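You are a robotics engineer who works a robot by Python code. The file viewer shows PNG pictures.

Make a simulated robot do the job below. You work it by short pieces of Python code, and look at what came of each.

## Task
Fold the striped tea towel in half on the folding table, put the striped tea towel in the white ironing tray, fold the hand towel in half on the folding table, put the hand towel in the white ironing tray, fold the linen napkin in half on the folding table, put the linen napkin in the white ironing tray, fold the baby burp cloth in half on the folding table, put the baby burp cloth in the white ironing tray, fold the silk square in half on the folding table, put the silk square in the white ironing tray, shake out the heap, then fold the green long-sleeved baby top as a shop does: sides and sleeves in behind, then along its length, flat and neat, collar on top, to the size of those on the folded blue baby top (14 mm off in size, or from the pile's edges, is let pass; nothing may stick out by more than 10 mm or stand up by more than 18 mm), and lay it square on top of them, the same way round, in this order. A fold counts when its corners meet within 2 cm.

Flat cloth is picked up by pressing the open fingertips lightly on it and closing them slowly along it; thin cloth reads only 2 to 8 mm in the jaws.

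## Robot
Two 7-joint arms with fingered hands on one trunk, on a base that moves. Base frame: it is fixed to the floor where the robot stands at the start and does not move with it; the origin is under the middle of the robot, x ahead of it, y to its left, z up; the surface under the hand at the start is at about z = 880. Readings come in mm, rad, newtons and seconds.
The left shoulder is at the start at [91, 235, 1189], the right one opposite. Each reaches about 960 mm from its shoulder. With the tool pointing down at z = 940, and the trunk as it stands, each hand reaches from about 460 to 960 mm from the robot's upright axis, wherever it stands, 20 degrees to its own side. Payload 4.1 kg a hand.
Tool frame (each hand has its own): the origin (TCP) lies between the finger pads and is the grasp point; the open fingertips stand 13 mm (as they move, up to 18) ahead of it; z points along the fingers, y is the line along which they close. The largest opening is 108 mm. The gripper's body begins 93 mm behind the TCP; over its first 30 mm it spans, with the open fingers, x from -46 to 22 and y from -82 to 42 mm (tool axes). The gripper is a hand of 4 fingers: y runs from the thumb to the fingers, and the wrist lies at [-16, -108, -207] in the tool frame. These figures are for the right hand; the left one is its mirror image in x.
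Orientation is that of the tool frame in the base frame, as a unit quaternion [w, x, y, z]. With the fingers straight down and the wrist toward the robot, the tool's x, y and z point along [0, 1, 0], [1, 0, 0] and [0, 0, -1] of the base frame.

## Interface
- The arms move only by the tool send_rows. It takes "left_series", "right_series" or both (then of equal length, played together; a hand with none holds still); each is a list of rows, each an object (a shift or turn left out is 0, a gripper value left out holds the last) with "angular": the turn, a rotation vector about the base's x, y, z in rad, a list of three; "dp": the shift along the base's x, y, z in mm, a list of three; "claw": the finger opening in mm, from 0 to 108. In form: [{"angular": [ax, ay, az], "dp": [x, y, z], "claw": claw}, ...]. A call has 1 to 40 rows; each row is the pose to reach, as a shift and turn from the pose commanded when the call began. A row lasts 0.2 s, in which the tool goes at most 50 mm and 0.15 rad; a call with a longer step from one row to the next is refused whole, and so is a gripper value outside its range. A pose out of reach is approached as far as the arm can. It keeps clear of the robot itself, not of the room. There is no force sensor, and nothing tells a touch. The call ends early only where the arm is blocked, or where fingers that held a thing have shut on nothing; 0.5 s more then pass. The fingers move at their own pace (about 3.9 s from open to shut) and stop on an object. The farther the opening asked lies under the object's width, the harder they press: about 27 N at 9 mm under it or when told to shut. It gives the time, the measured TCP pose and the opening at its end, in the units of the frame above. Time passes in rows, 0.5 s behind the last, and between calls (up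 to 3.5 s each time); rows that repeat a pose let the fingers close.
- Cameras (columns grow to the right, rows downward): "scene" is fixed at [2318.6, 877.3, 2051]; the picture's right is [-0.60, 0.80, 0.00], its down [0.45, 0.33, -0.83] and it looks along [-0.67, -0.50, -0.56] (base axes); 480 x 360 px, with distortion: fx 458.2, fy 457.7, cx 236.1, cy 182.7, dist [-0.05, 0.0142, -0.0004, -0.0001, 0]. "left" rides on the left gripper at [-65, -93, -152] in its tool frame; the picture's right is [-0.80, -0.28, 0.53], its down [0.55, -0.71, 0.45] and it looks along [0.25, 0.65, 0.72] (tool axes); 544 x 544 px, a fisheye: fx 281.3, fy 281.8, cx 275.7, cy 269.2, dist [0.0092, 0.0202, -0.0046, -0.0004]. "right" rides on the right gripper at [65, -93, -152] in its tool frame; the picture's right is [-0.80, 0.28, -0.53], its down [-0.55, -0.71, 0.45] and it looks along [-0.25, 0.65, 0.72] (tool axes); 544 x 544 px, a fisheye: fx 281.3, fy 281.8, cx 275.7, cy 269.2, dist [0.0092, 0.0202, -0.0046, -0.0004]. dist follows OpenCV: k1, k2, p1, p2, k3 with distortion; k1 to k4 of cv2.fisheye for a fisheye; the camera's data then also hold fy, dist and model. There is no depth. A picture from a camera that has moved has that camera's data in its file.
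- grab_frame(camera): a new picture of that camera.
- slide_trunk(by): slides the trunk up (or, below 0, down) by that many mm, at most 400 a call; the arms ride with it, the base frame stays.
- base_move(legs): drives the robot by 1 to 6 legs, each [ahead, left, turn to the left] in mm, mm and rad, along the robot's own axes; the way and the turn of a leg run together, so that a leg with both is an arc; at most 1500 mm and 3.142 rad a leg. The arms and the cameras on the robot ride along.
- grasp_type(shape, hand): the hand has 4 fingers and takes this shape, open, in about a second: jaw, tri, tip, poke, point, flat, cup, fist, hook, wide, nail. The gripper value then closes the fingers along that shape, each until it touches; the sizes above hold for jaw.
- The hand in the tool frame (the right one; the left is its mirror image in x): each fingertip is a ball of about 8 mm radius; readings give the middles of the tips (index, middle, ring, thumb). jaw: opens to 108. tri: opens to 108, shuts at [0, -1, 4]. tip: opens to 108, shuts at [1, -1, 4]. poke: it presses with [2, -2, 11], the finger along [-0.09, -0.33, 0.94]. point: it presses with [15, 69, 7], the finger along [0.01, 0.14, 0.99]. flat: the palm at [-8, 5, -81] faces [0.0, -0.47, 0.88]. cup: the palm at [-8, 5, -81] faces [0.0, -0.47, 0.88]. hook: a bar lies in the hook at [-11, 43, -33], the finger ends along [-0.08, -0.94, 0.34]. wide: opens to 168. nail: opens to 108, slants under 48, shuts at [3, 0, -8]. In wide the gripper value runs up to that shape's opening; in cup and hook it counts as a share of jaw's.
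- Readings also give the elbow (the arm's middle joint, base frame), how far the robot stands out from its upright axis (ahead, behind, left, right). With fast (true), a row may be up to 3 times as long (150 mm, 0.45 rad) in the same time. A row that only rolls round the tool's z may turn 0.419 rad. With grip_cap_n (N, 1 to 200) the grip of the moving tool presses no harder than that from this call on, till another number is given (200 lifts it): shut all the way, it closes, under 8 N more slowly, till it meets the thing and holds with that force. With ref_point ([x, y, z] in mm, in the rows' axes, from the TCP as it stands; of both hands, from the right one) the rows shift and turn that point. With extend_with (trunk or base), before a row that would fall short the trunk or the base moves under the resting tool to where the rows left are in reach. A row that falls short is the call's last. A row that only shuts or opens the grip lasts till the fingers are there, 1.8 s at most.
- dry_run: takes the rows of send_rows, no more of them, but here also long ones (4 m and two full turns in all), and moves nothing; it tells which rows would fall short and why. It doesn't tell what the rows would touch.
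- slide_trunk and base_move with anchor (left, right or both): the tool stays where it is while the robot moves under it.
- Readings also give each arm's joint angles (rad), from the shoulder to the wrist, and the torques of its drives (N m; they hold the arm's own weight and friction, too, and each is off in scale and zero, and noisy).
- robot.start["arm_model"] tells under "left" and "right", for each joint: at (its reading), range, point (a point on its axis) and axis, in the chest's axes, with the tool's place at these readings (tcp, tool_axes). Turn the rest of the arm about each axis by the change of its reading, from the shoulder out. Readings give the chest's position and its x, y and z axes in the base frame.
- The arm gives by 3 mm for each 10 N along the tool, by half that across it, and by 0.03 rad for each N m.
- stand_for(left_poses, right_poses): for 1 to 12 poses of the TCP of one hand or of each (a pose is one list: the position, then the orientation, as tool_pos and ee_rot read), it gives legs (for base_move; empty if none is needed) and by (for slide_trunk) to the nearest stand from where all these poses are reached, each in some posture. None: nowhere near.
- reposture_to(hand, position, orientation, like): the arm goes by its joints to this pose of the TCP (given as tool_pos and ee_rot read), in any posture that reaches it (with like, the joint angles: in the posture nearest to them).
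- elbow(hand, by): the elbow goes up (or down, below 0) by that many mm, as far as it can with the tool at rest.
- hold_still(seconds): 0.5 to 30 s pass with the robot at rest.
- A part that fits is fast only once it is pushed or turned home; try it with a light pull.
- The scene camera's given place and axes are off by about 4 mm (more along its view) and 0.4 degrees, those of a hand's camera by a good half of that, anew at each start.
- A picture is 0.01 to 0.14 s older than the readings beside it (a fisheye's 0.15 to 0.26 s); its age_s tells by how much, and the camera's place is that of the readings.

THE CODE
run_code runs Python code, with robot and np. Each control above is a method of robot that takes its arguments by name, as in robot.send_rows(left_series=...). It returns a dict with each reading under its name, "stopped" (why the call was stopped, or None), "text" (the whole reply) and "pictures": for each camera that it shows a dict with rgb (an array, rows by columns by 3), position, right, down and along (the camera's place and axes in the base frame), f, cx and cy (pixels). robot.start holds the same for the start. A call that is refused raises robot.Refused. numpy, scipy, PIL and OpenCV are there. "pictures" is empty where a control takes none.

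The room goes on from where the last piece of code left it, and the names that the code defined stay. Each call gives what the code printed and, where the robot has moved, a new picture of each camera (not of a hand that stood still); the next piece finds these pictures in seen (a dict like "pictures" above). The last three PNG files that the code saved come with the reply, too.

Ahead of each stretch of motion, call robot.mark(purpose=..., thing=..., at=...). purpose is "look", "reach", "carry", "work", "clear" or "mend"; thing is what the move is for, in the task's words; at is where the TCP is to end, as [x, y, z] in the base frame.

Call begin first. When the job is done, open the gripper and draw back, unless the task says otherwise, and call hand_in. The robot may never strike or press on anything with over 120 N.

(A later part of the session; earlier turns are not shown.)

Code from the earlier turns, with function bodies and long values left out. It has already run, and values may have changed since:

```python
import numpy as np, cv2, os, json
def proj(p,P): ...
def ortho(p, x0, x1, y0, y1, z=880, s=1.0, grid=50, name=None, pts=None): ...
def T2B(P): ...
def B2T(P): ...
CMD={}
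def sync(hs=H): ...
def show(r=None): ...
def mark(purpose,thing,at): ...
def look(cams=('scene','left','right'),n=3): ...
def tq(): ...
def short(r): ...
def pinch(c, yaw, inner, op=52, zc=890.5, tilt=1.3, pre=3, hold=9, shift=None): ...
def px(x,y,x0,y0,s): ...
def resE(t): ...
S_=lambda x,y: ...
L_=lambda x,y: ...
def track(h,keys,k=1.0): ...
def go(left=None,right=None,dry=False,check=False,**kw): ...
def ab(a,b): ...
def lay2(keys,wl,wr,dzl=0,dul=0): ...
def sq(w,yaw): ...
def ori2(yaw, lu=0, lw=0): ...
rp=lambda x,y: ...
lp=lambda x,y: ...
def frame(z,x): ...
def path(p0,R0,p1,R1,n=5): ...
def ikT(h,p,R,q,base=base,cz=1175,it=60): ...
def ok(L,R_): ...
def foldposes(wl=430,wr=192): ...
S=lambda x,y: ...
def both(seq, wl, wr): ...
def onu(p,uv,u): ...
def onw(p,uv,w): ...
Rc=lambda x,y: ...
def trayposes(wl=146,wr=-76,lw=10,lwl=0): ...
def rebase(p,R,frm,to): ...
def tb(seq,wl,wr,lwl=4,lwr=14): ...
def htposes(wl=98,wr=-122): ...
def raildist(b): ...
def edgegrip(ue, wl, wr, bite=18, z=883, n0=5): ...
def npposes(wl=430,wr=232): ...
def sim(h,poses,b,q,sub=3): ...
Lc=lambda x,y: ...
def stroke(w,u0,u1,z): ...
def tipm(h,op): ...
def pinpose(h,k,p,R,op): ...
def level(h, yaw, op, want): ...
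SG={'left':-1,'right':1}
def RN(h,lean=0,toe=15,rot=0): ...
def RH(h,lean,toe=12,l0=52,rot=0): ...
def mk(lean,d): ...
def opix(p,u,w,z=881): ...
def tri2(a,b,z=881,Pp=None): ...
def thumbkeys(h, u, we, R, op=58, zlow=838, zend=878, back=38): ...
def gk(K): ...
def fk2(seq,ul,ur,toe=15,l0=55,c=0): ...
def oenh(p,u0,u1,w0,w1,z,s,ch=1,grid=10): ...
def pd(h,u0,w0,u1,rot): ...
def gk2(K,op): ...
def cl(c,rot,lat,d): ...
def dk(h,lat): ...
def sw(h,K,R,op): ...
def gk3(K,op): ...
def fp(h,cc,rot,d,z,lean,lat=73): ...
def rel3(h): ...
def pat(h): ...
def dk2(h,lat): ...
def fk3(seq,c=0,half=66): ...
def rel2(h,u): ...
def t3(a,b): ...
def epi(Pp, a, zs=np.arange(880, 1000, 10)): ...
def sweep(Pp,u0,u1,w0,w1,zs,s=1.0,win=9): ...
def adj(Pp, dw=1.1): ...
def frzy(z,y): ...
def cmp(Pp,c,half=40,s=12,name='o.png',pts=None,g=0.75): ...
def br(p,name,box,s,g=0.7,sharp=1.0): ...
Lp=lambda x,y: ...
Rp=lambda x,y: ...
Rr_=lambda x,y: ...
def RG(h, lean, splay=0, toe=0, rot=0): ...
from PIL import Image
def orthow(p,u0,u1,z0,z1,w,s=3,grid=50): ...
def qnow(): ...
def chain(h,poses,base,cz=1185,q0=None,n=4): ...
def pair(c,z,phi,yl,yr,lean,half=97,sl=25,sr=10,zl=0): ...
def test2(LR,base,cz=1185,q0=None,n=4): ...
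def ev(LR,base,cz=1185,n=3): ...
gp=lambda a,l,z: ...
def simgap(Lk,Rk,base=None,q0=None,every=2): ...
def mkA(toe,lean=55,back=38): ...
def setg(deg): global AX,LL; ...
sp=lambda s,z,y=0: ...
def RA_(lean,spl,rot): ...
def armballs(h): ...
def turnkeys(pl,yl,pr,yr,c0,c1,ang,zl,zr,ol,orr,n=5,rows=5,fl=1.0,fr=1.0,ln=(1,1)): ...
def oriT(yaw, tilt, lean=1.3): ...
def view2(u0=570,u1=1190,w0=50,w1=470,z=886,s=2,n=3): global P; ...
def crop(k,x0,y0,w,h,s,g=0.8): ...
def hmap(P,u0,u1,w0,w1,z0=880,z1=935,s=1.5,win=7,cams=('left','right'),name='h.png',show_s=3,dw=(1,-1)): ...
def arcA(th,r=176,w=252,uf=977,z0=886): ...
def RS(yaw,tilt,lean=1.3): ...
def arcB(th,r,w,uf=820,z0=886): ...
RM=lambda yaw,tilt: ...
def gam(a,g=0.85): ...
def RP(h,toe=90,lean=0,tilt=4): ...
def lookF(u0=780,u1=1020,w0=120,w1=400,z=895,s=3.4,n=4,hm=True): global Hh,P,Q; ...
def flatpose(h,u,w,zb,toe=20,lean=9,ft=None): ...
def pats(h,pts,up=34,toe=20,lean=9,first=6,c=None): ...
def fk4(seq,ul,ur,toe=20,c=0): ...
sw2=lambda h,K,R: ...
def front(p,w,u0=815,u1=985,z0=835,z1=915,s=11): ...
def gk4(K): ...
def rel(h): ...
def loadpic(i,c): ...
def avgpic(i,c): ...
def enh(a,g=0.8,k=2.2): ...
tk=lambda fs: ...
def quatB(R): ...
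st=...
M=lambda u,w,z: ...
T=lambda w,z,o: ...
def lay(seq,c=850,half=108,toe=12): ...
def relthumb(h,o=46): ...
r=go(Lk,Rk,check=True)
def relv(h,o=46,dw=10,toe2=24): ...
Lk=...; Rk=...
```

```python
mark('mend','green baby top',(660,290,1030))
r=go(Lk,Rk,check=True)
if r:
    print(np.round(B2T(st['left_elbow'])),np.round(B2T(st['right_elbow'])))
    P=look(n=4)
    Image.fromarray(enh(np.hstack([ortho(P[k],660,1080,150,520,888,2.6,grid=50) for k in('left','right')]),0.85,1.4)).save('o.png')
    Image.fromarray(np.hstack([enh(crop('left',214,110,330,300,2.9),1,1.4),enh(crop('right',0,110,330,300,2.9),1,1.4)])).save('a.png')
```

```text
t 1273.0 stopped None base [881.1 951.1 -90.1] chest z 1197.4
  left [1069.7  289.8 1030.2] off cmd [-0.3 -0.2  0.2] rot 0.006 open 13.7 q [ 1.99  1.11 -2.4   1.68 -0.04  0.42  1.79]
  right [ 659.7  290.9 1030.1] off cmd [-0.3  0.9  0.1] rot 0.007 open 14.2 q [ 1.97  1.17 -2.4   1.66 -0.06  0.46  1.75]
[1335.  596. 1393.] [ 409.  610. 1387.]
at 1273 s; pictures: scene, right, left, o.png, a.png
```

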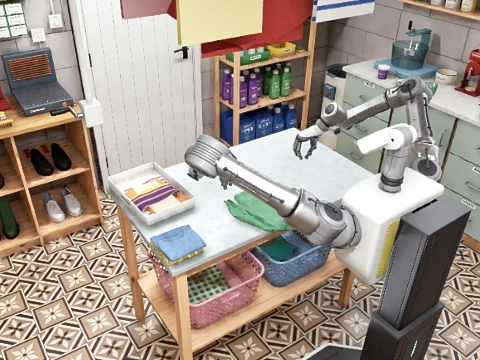

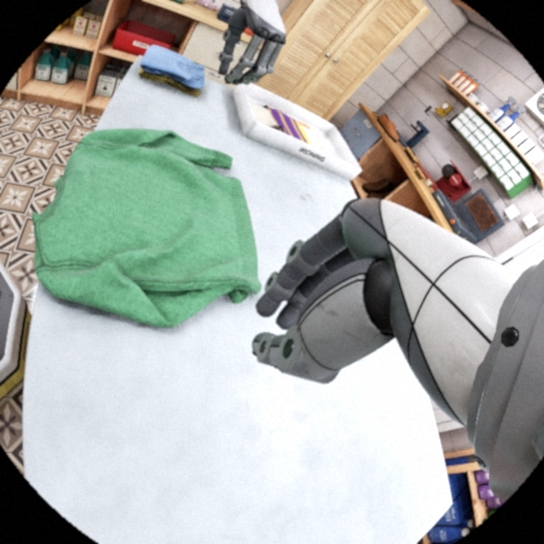

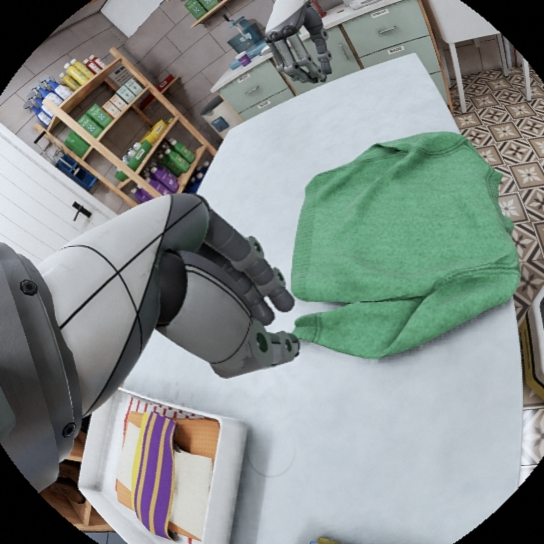

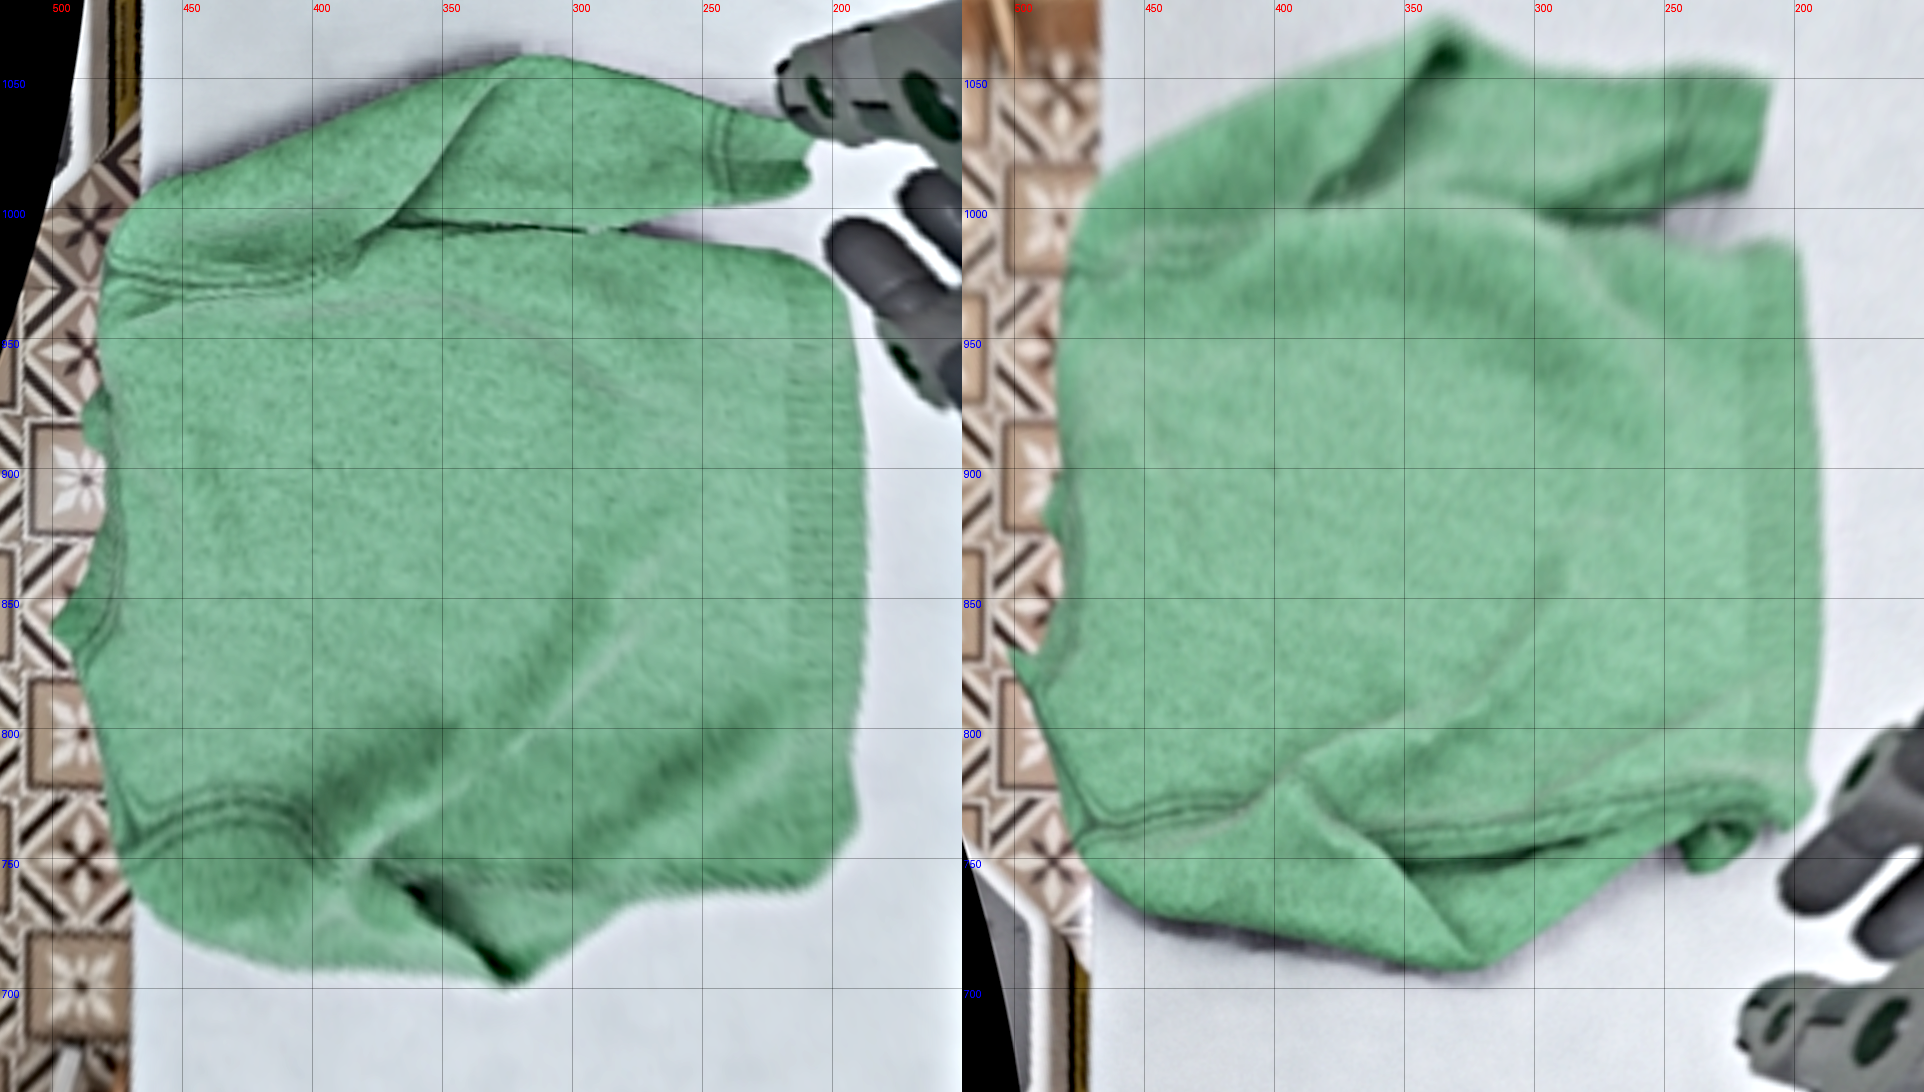

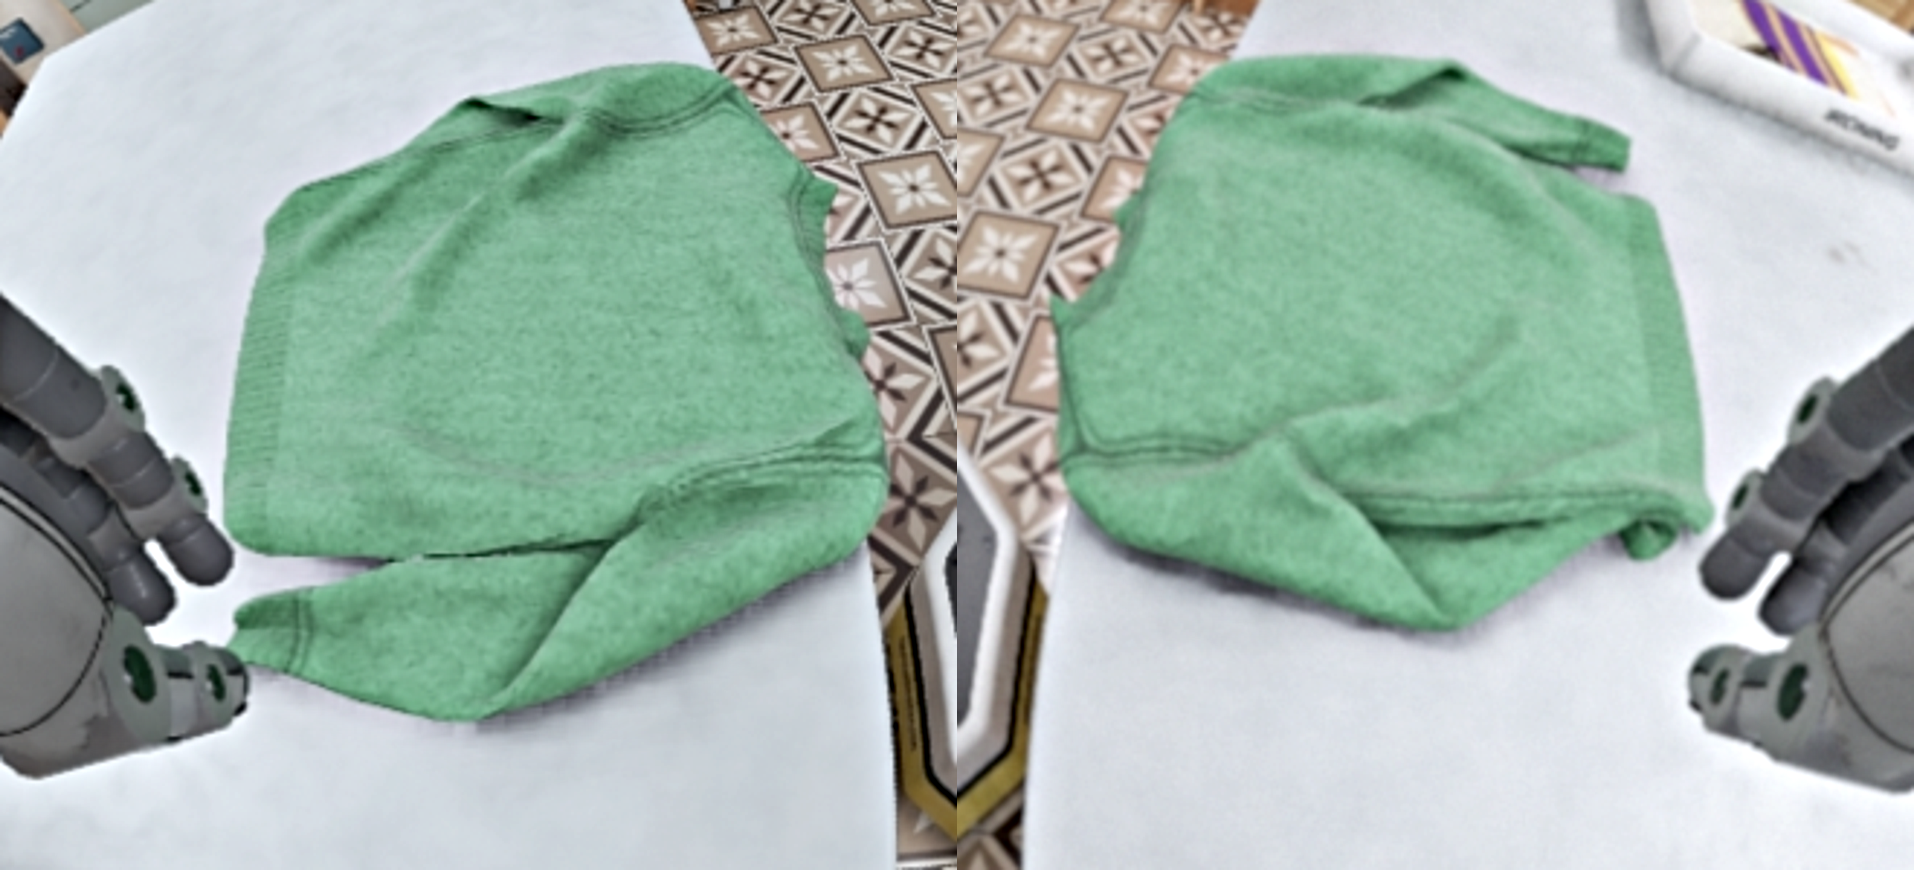

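```python
PY1=P
mark('reach','green baby top',(1040,170,1000))
st=robot.reposture_to(hand='left',position=[float(v) for v in T2B(np.array([1045,170,1005.]))],orientation=quatB(RN('left',3,60)),like=[1.45,1.0,-1.4,1.55,1.85,-0.75,-0.3]); sync(); print(st['stopped'])
st=robot.reposture_to(hand='right',position=[float(v) for v in T2B(np.array([700,170,1005.]))],orientation=quatB(RN('right',3,60)),like=[1.45,1.0,-1.4,1.55,1.85,-0.75,-0.3]); sync(); show()
P=look(n=5); PY2=P
Image.fromarray(enh(np.hstack([ortho(P[k],680,1080,160,400,890,3.9,grid=20) for k in('left','right')]),0.85,1.4)).save('o.png')
Hh,Q=hmap(P,680,1080,170,400,z0=880,z1=925,show_s=3)
Image.fromarray(np.hstack([enh(crop('left',244,80,300,330,3.1),1,1.4),enh(crop('right',0,80,300,330,3.1),1,1.4)])).save('a.png')
```

```text
None
t 1279.1 stopped None base [881.1 951.1 -90.1] chest z 1191.8
  left [1044.8  169.4 1004.8] off cmd [0. 0. 0.] rot 0.000 open 11.8 q [ 1.38  0.89 -1.19  1.35  1.82 -0.94 -0.38]
  right [ 700.4  170.1 1004.8] off cmd [0. 0. 0.] rot 0.000 open 11.3 q [ 1.37  0.9  -1.17  1.34  1.84 -0.96 -0.42]
at 1279 s; pictures: scene, right, left, o.png, h.png, a.png
```

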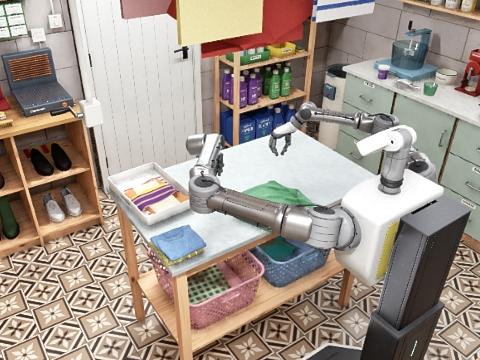

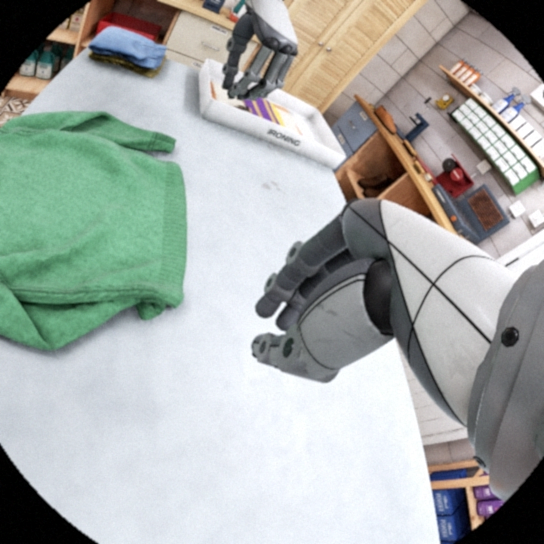

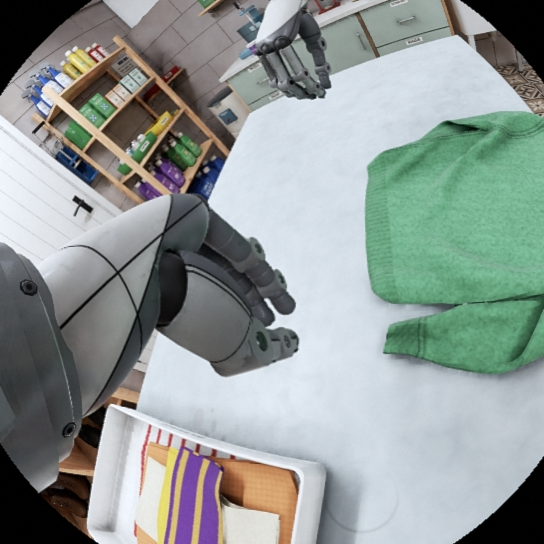

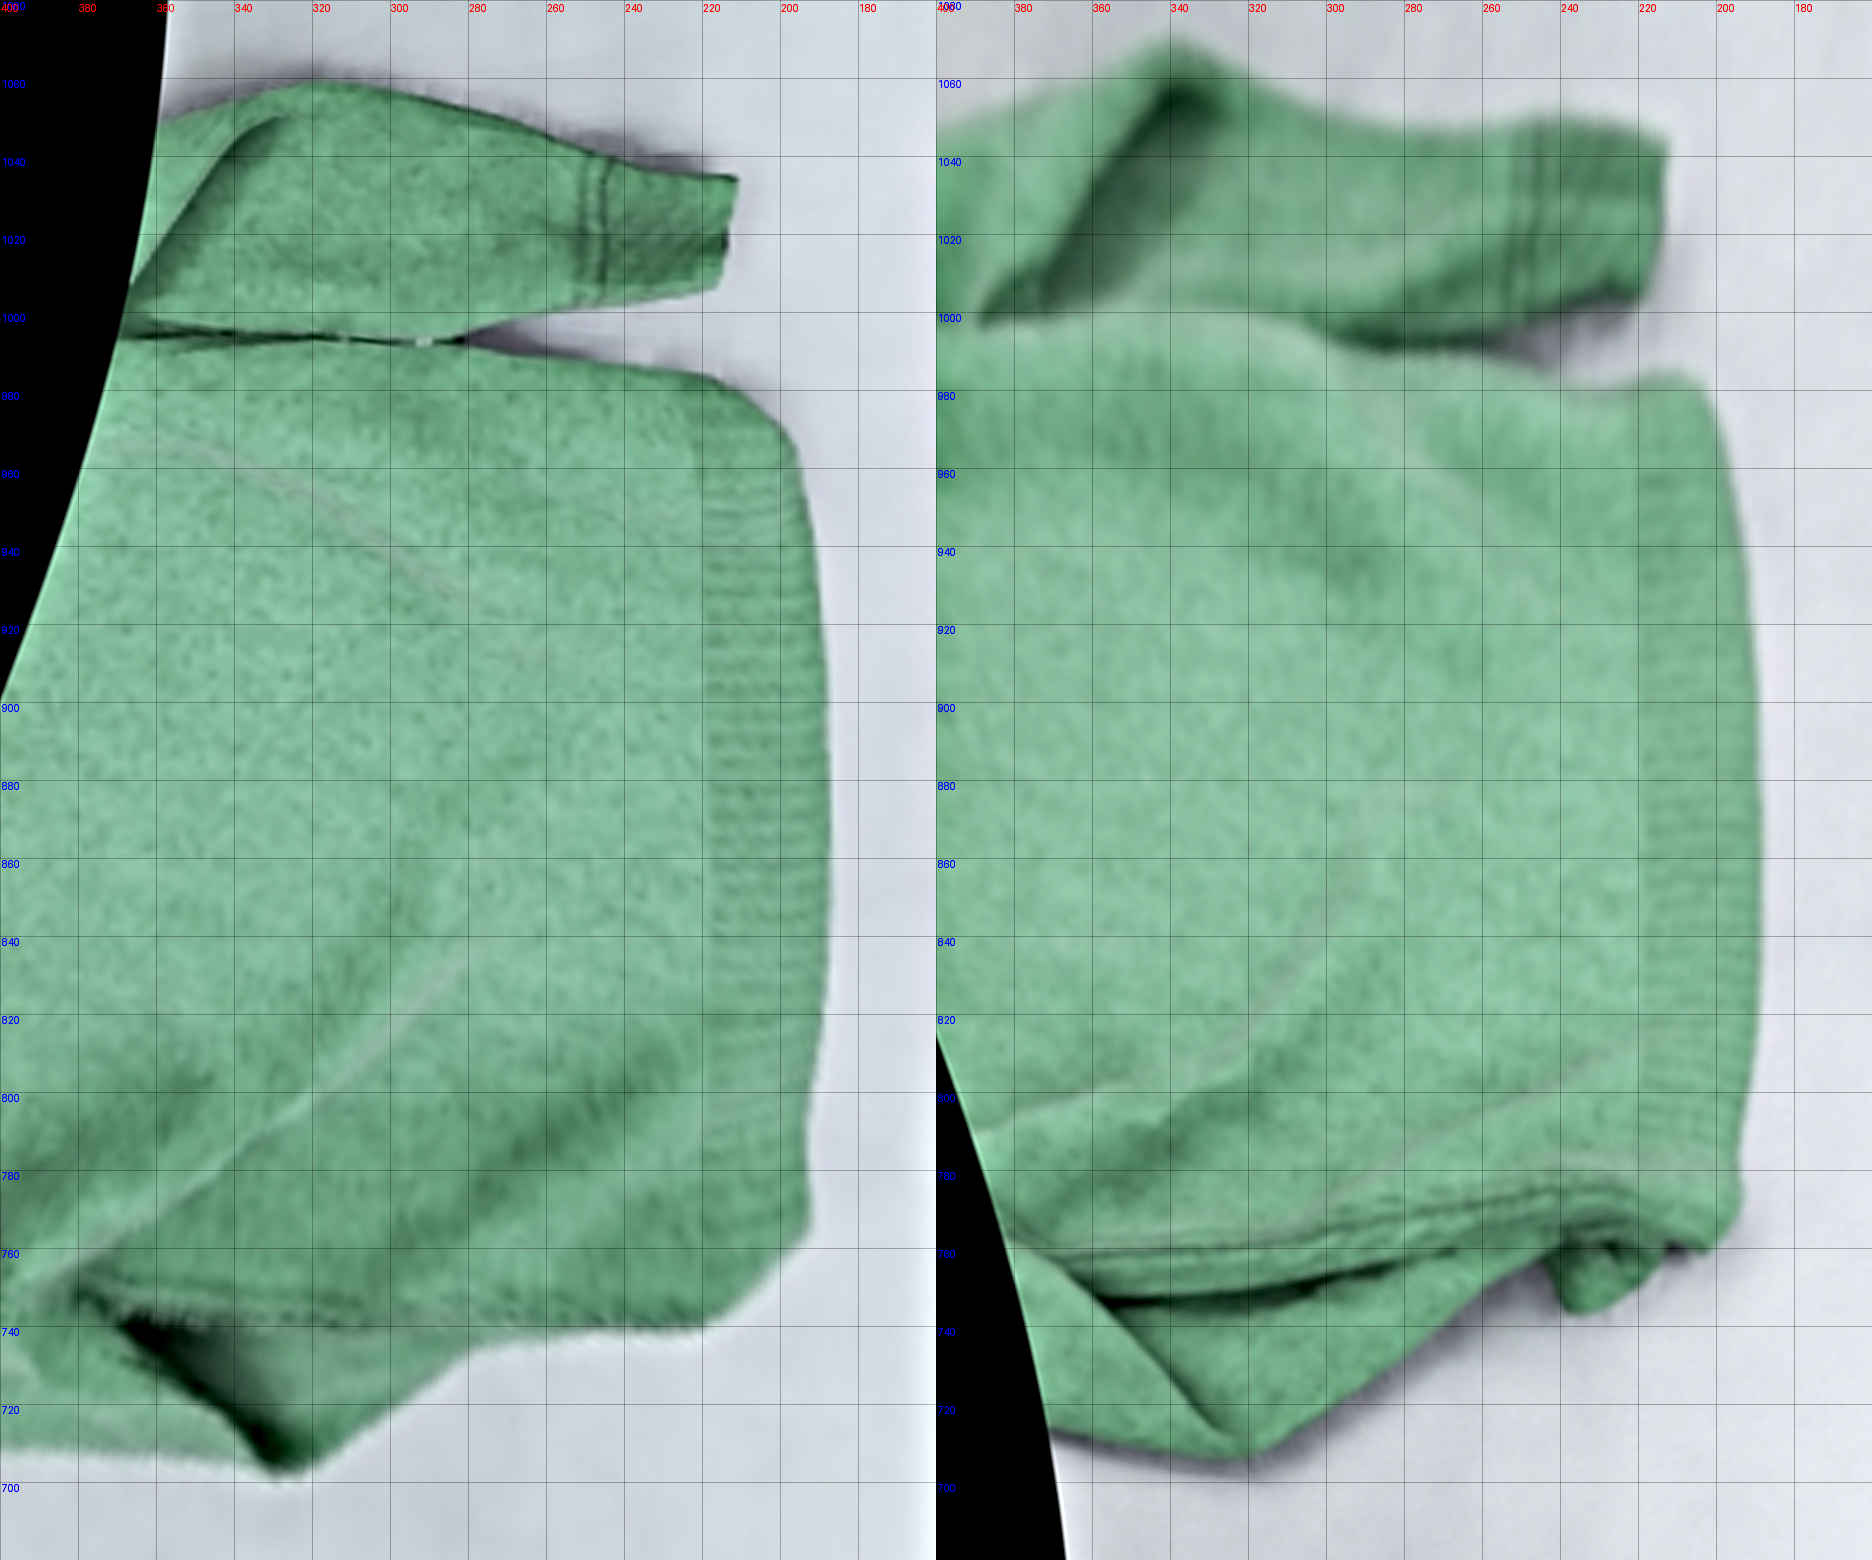

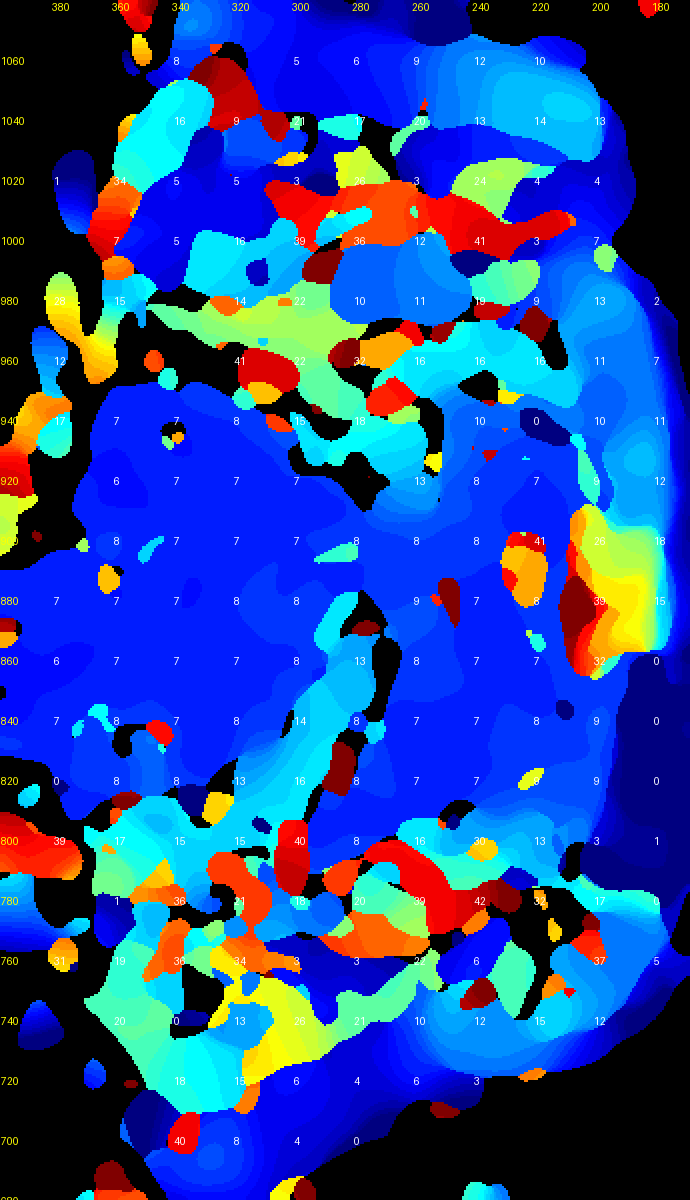

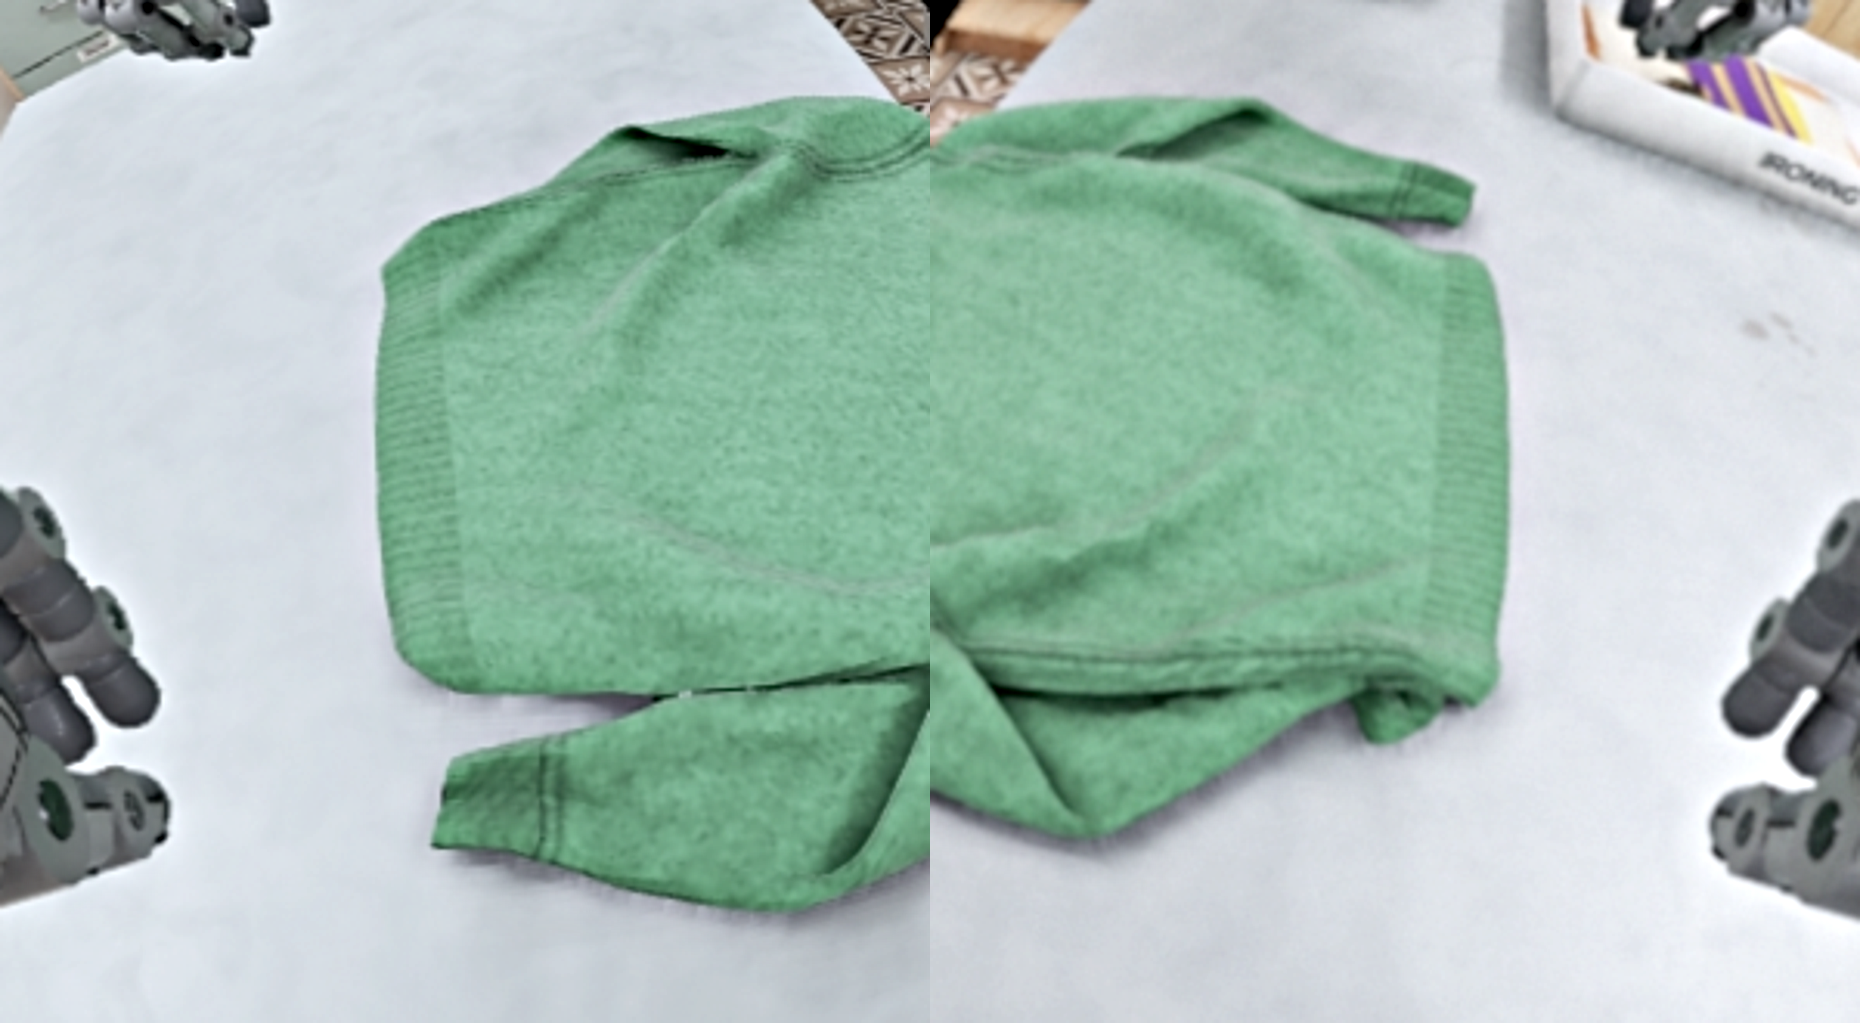

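```python
lookF(680,1080,160,520,z=888,s=2.2,n=4,hm=True)
Image.fromarray(np.hstack([P['left']['rgb'],P['right']['rgb']])).save('a.png')
```

```text
at 1279 s; pictures: o.png, h.png, a.png
```

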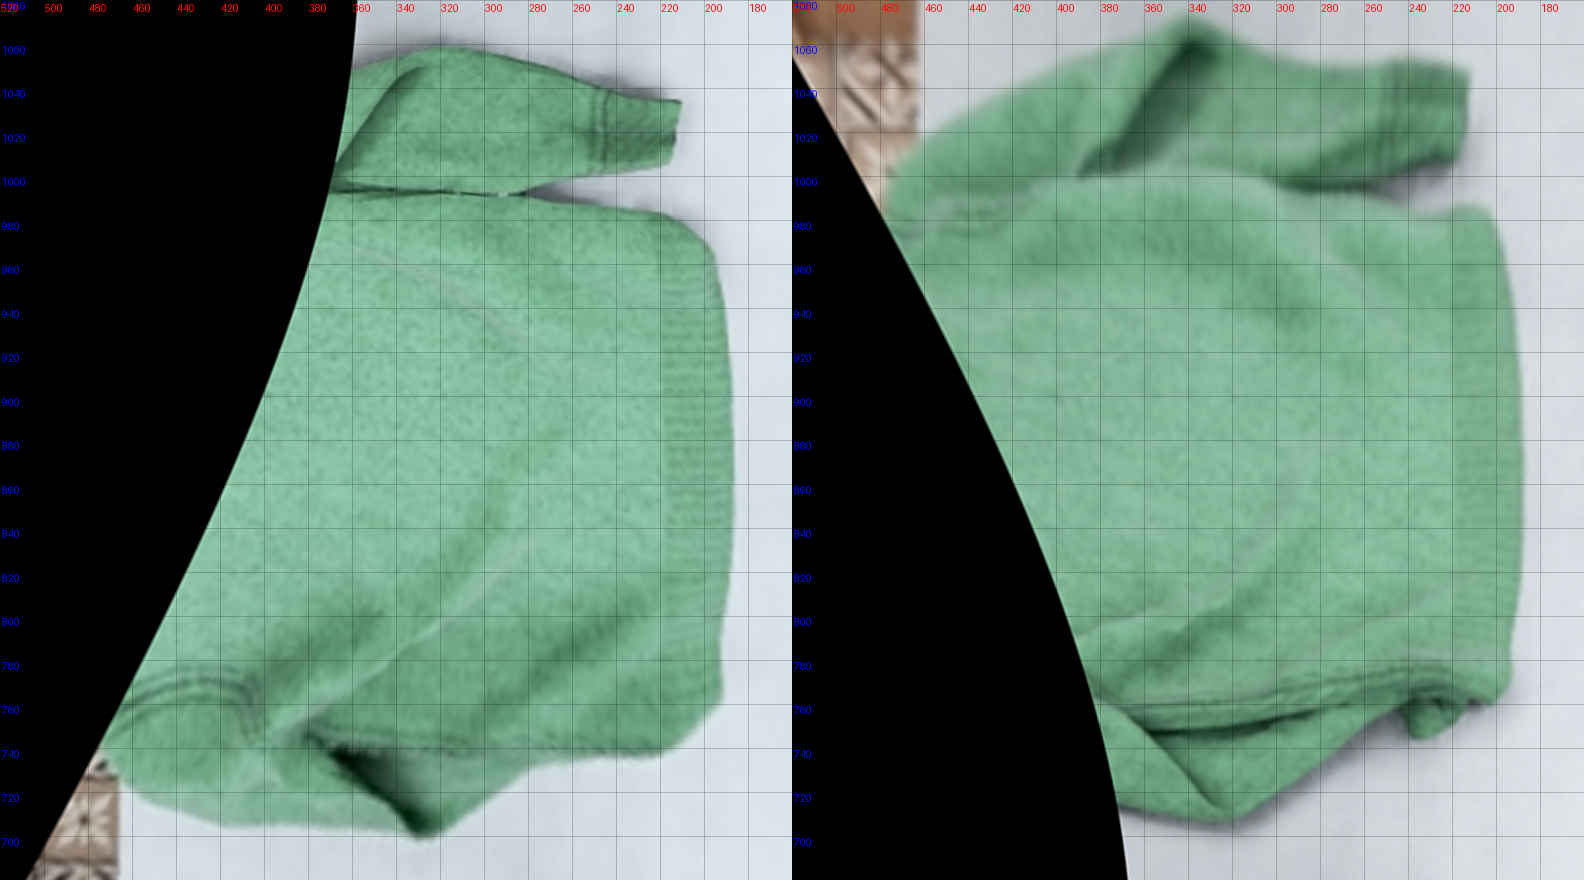

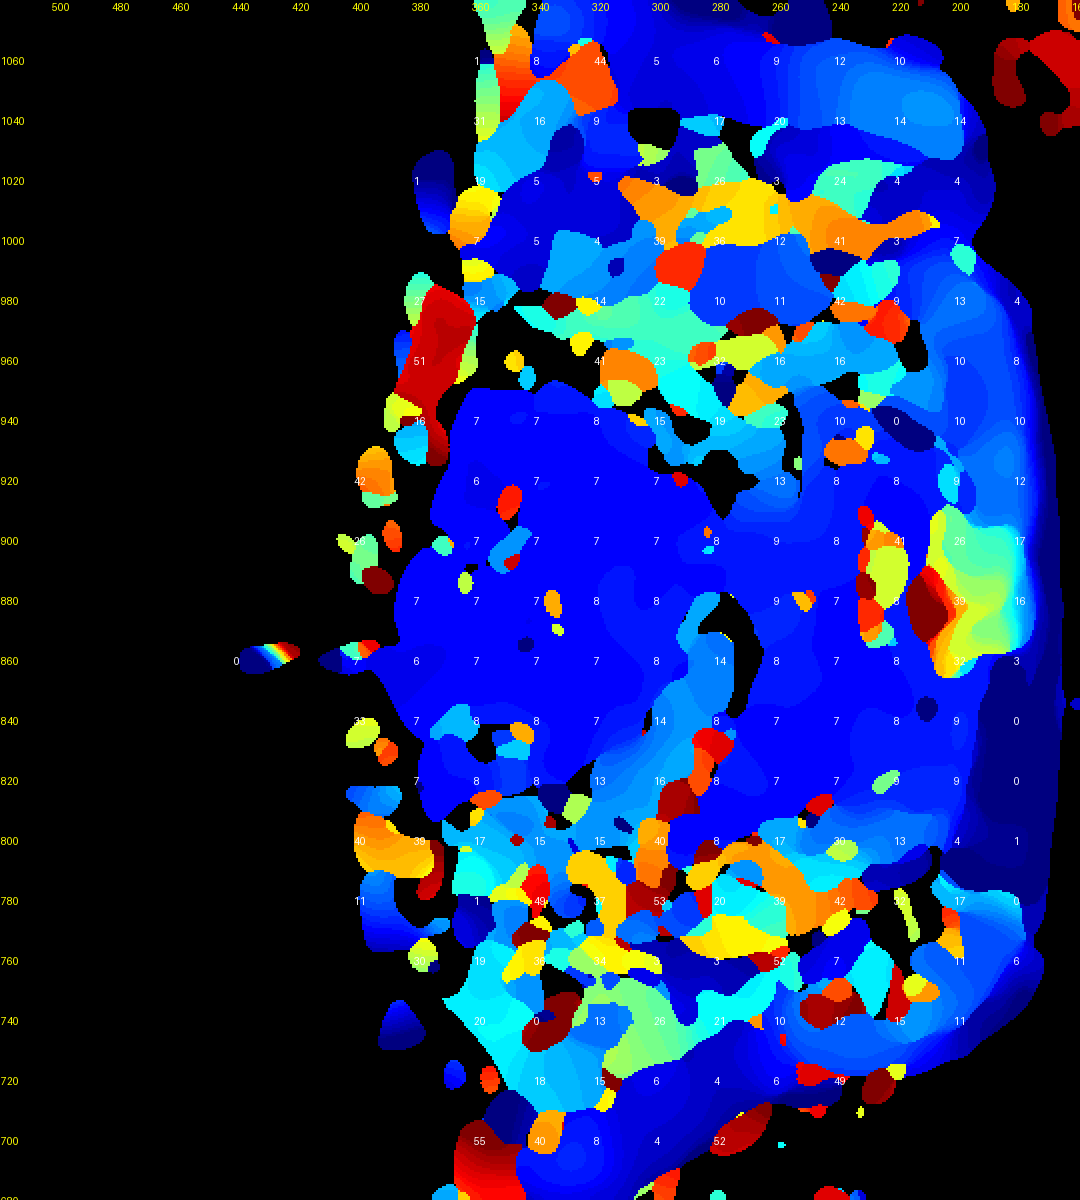

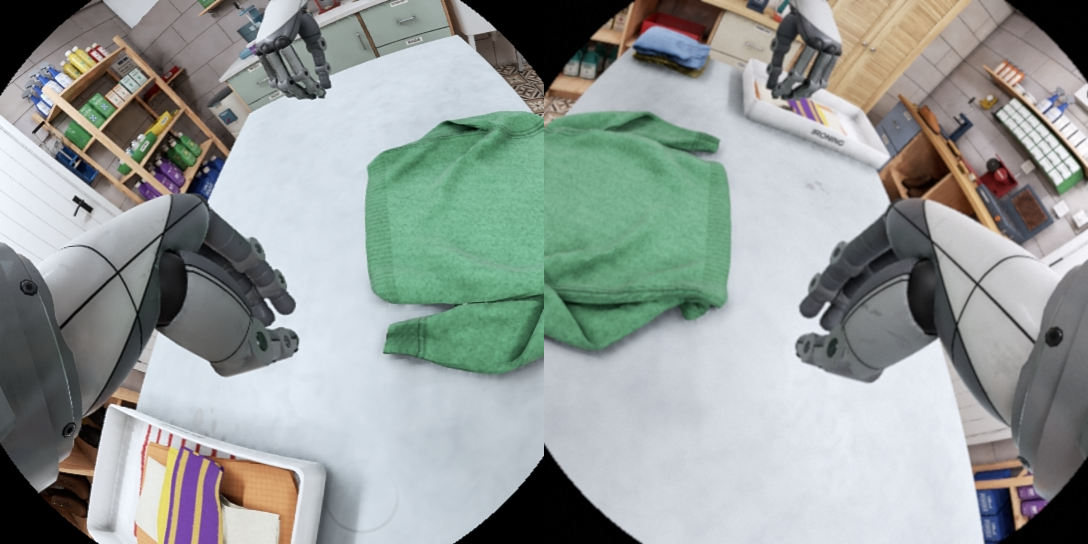

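```python
Image.fromarray(gam(np.hstack([ortho(PY1[k],680,1080,160,520,888,2.2,grid=20) for k in('left','right')]))).save('o.png')
a=P['scene']['rgb']; uv=proj(P['scene'],np.array([[868,340,888.]]))[0]; x0,y0=int(uv[0]-70),int(uv[1]-50)
Image.fromarray(a[y0:y0+100,x0:x0+140]).resize((1120,800),Image.BICUBIC).save('a.png')
Image.fromarray(np.hstack([PY1['left']['rgb'],PY1['right']['rgb']])).save('b.png')
show()
```

```text
t 1279.1 stopped None base [881.1 951.1 -90.1] chest z 1191.8
  left [1044.8  169.4 1004.8] off cmd [0. 0. 0.] rot 0.000 open 11.8 q [ 1.38  0.89 -1.19  1.35  1.82 -0.94 -0.38]
  right [ 700.4  170.1 1004.8] off cmd [0. 0. 0.] rot 0.000 open 11.3 q [ 1.37  0.9  -1.17  1.34  1.84 -0.96 -0.42]
at 1279 s; pictures: o.png, a.png, b.png
```

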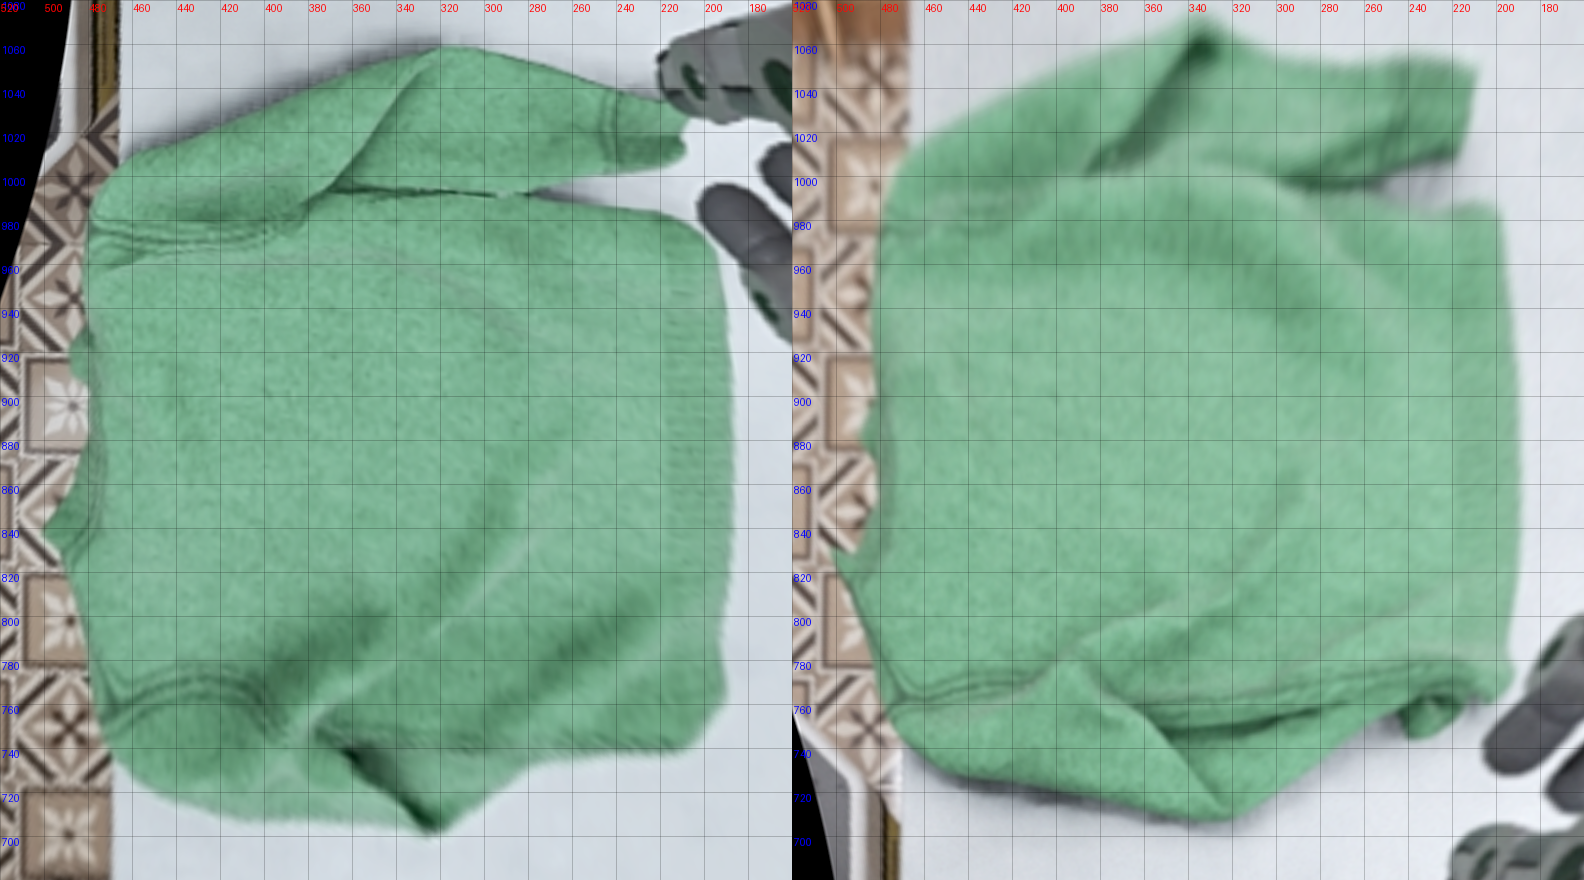

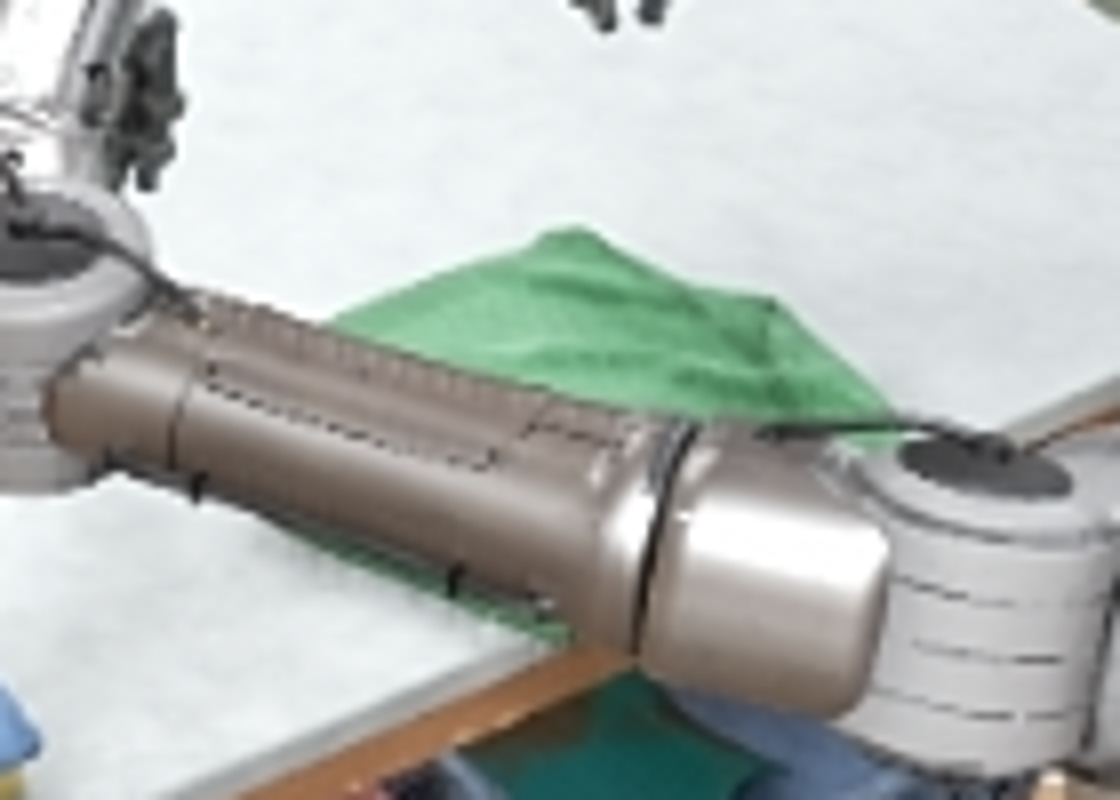

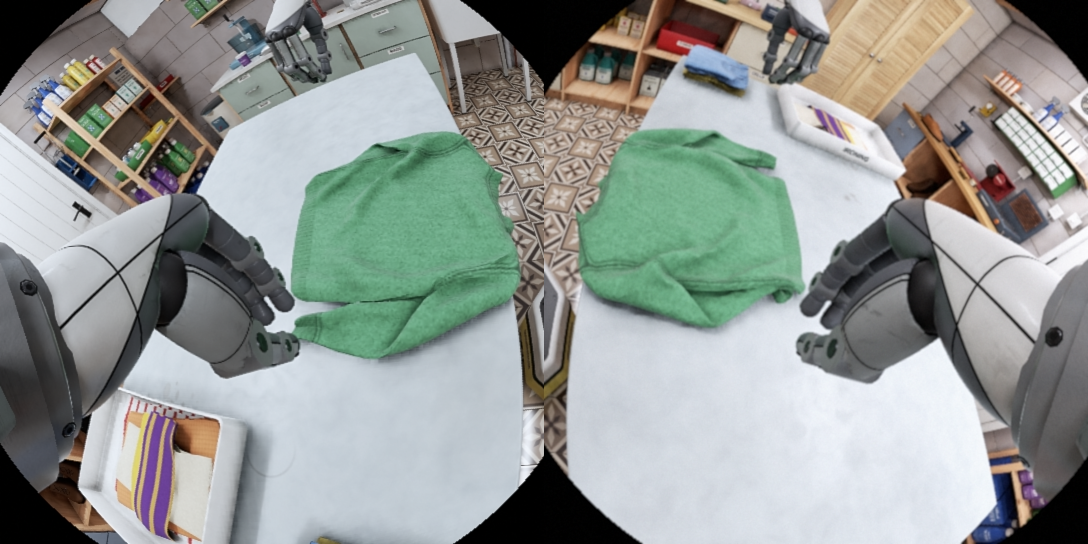

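```python
cmp(P,(985,225,888),half=45,s=9,name='o.png',pts=[(984,220,884),(998,213,881),(975,200,884),(1005,215,884)])
cmp(PY1,(1040,330,892),half=60,s=7,name='a.png',pts=[(1058,320,884),(995,370,888)])
cmp(P,(760,225,892),half=45,s=9,name='b.png',pts=[(762,195,884),(745,230,884)])
print(SG, tipm('left',46), RN('left',28,85).round(2))
```

```text
{'left': -1, 'right': 1} [[ -9.          30.57407407   4.        ]
 [ 10.          31.           4.        ]
 [ 28.          31.           0.        ]
 [  2.40740741 -31.14814815   2.57407407]] [[ 0.09 -0.88 -0.47]
 [-1.   -0.08 -0.04]
 [-0.    0.47 -0.88]]
at 1279 s; pictures: o.png, a.png, b.png
```

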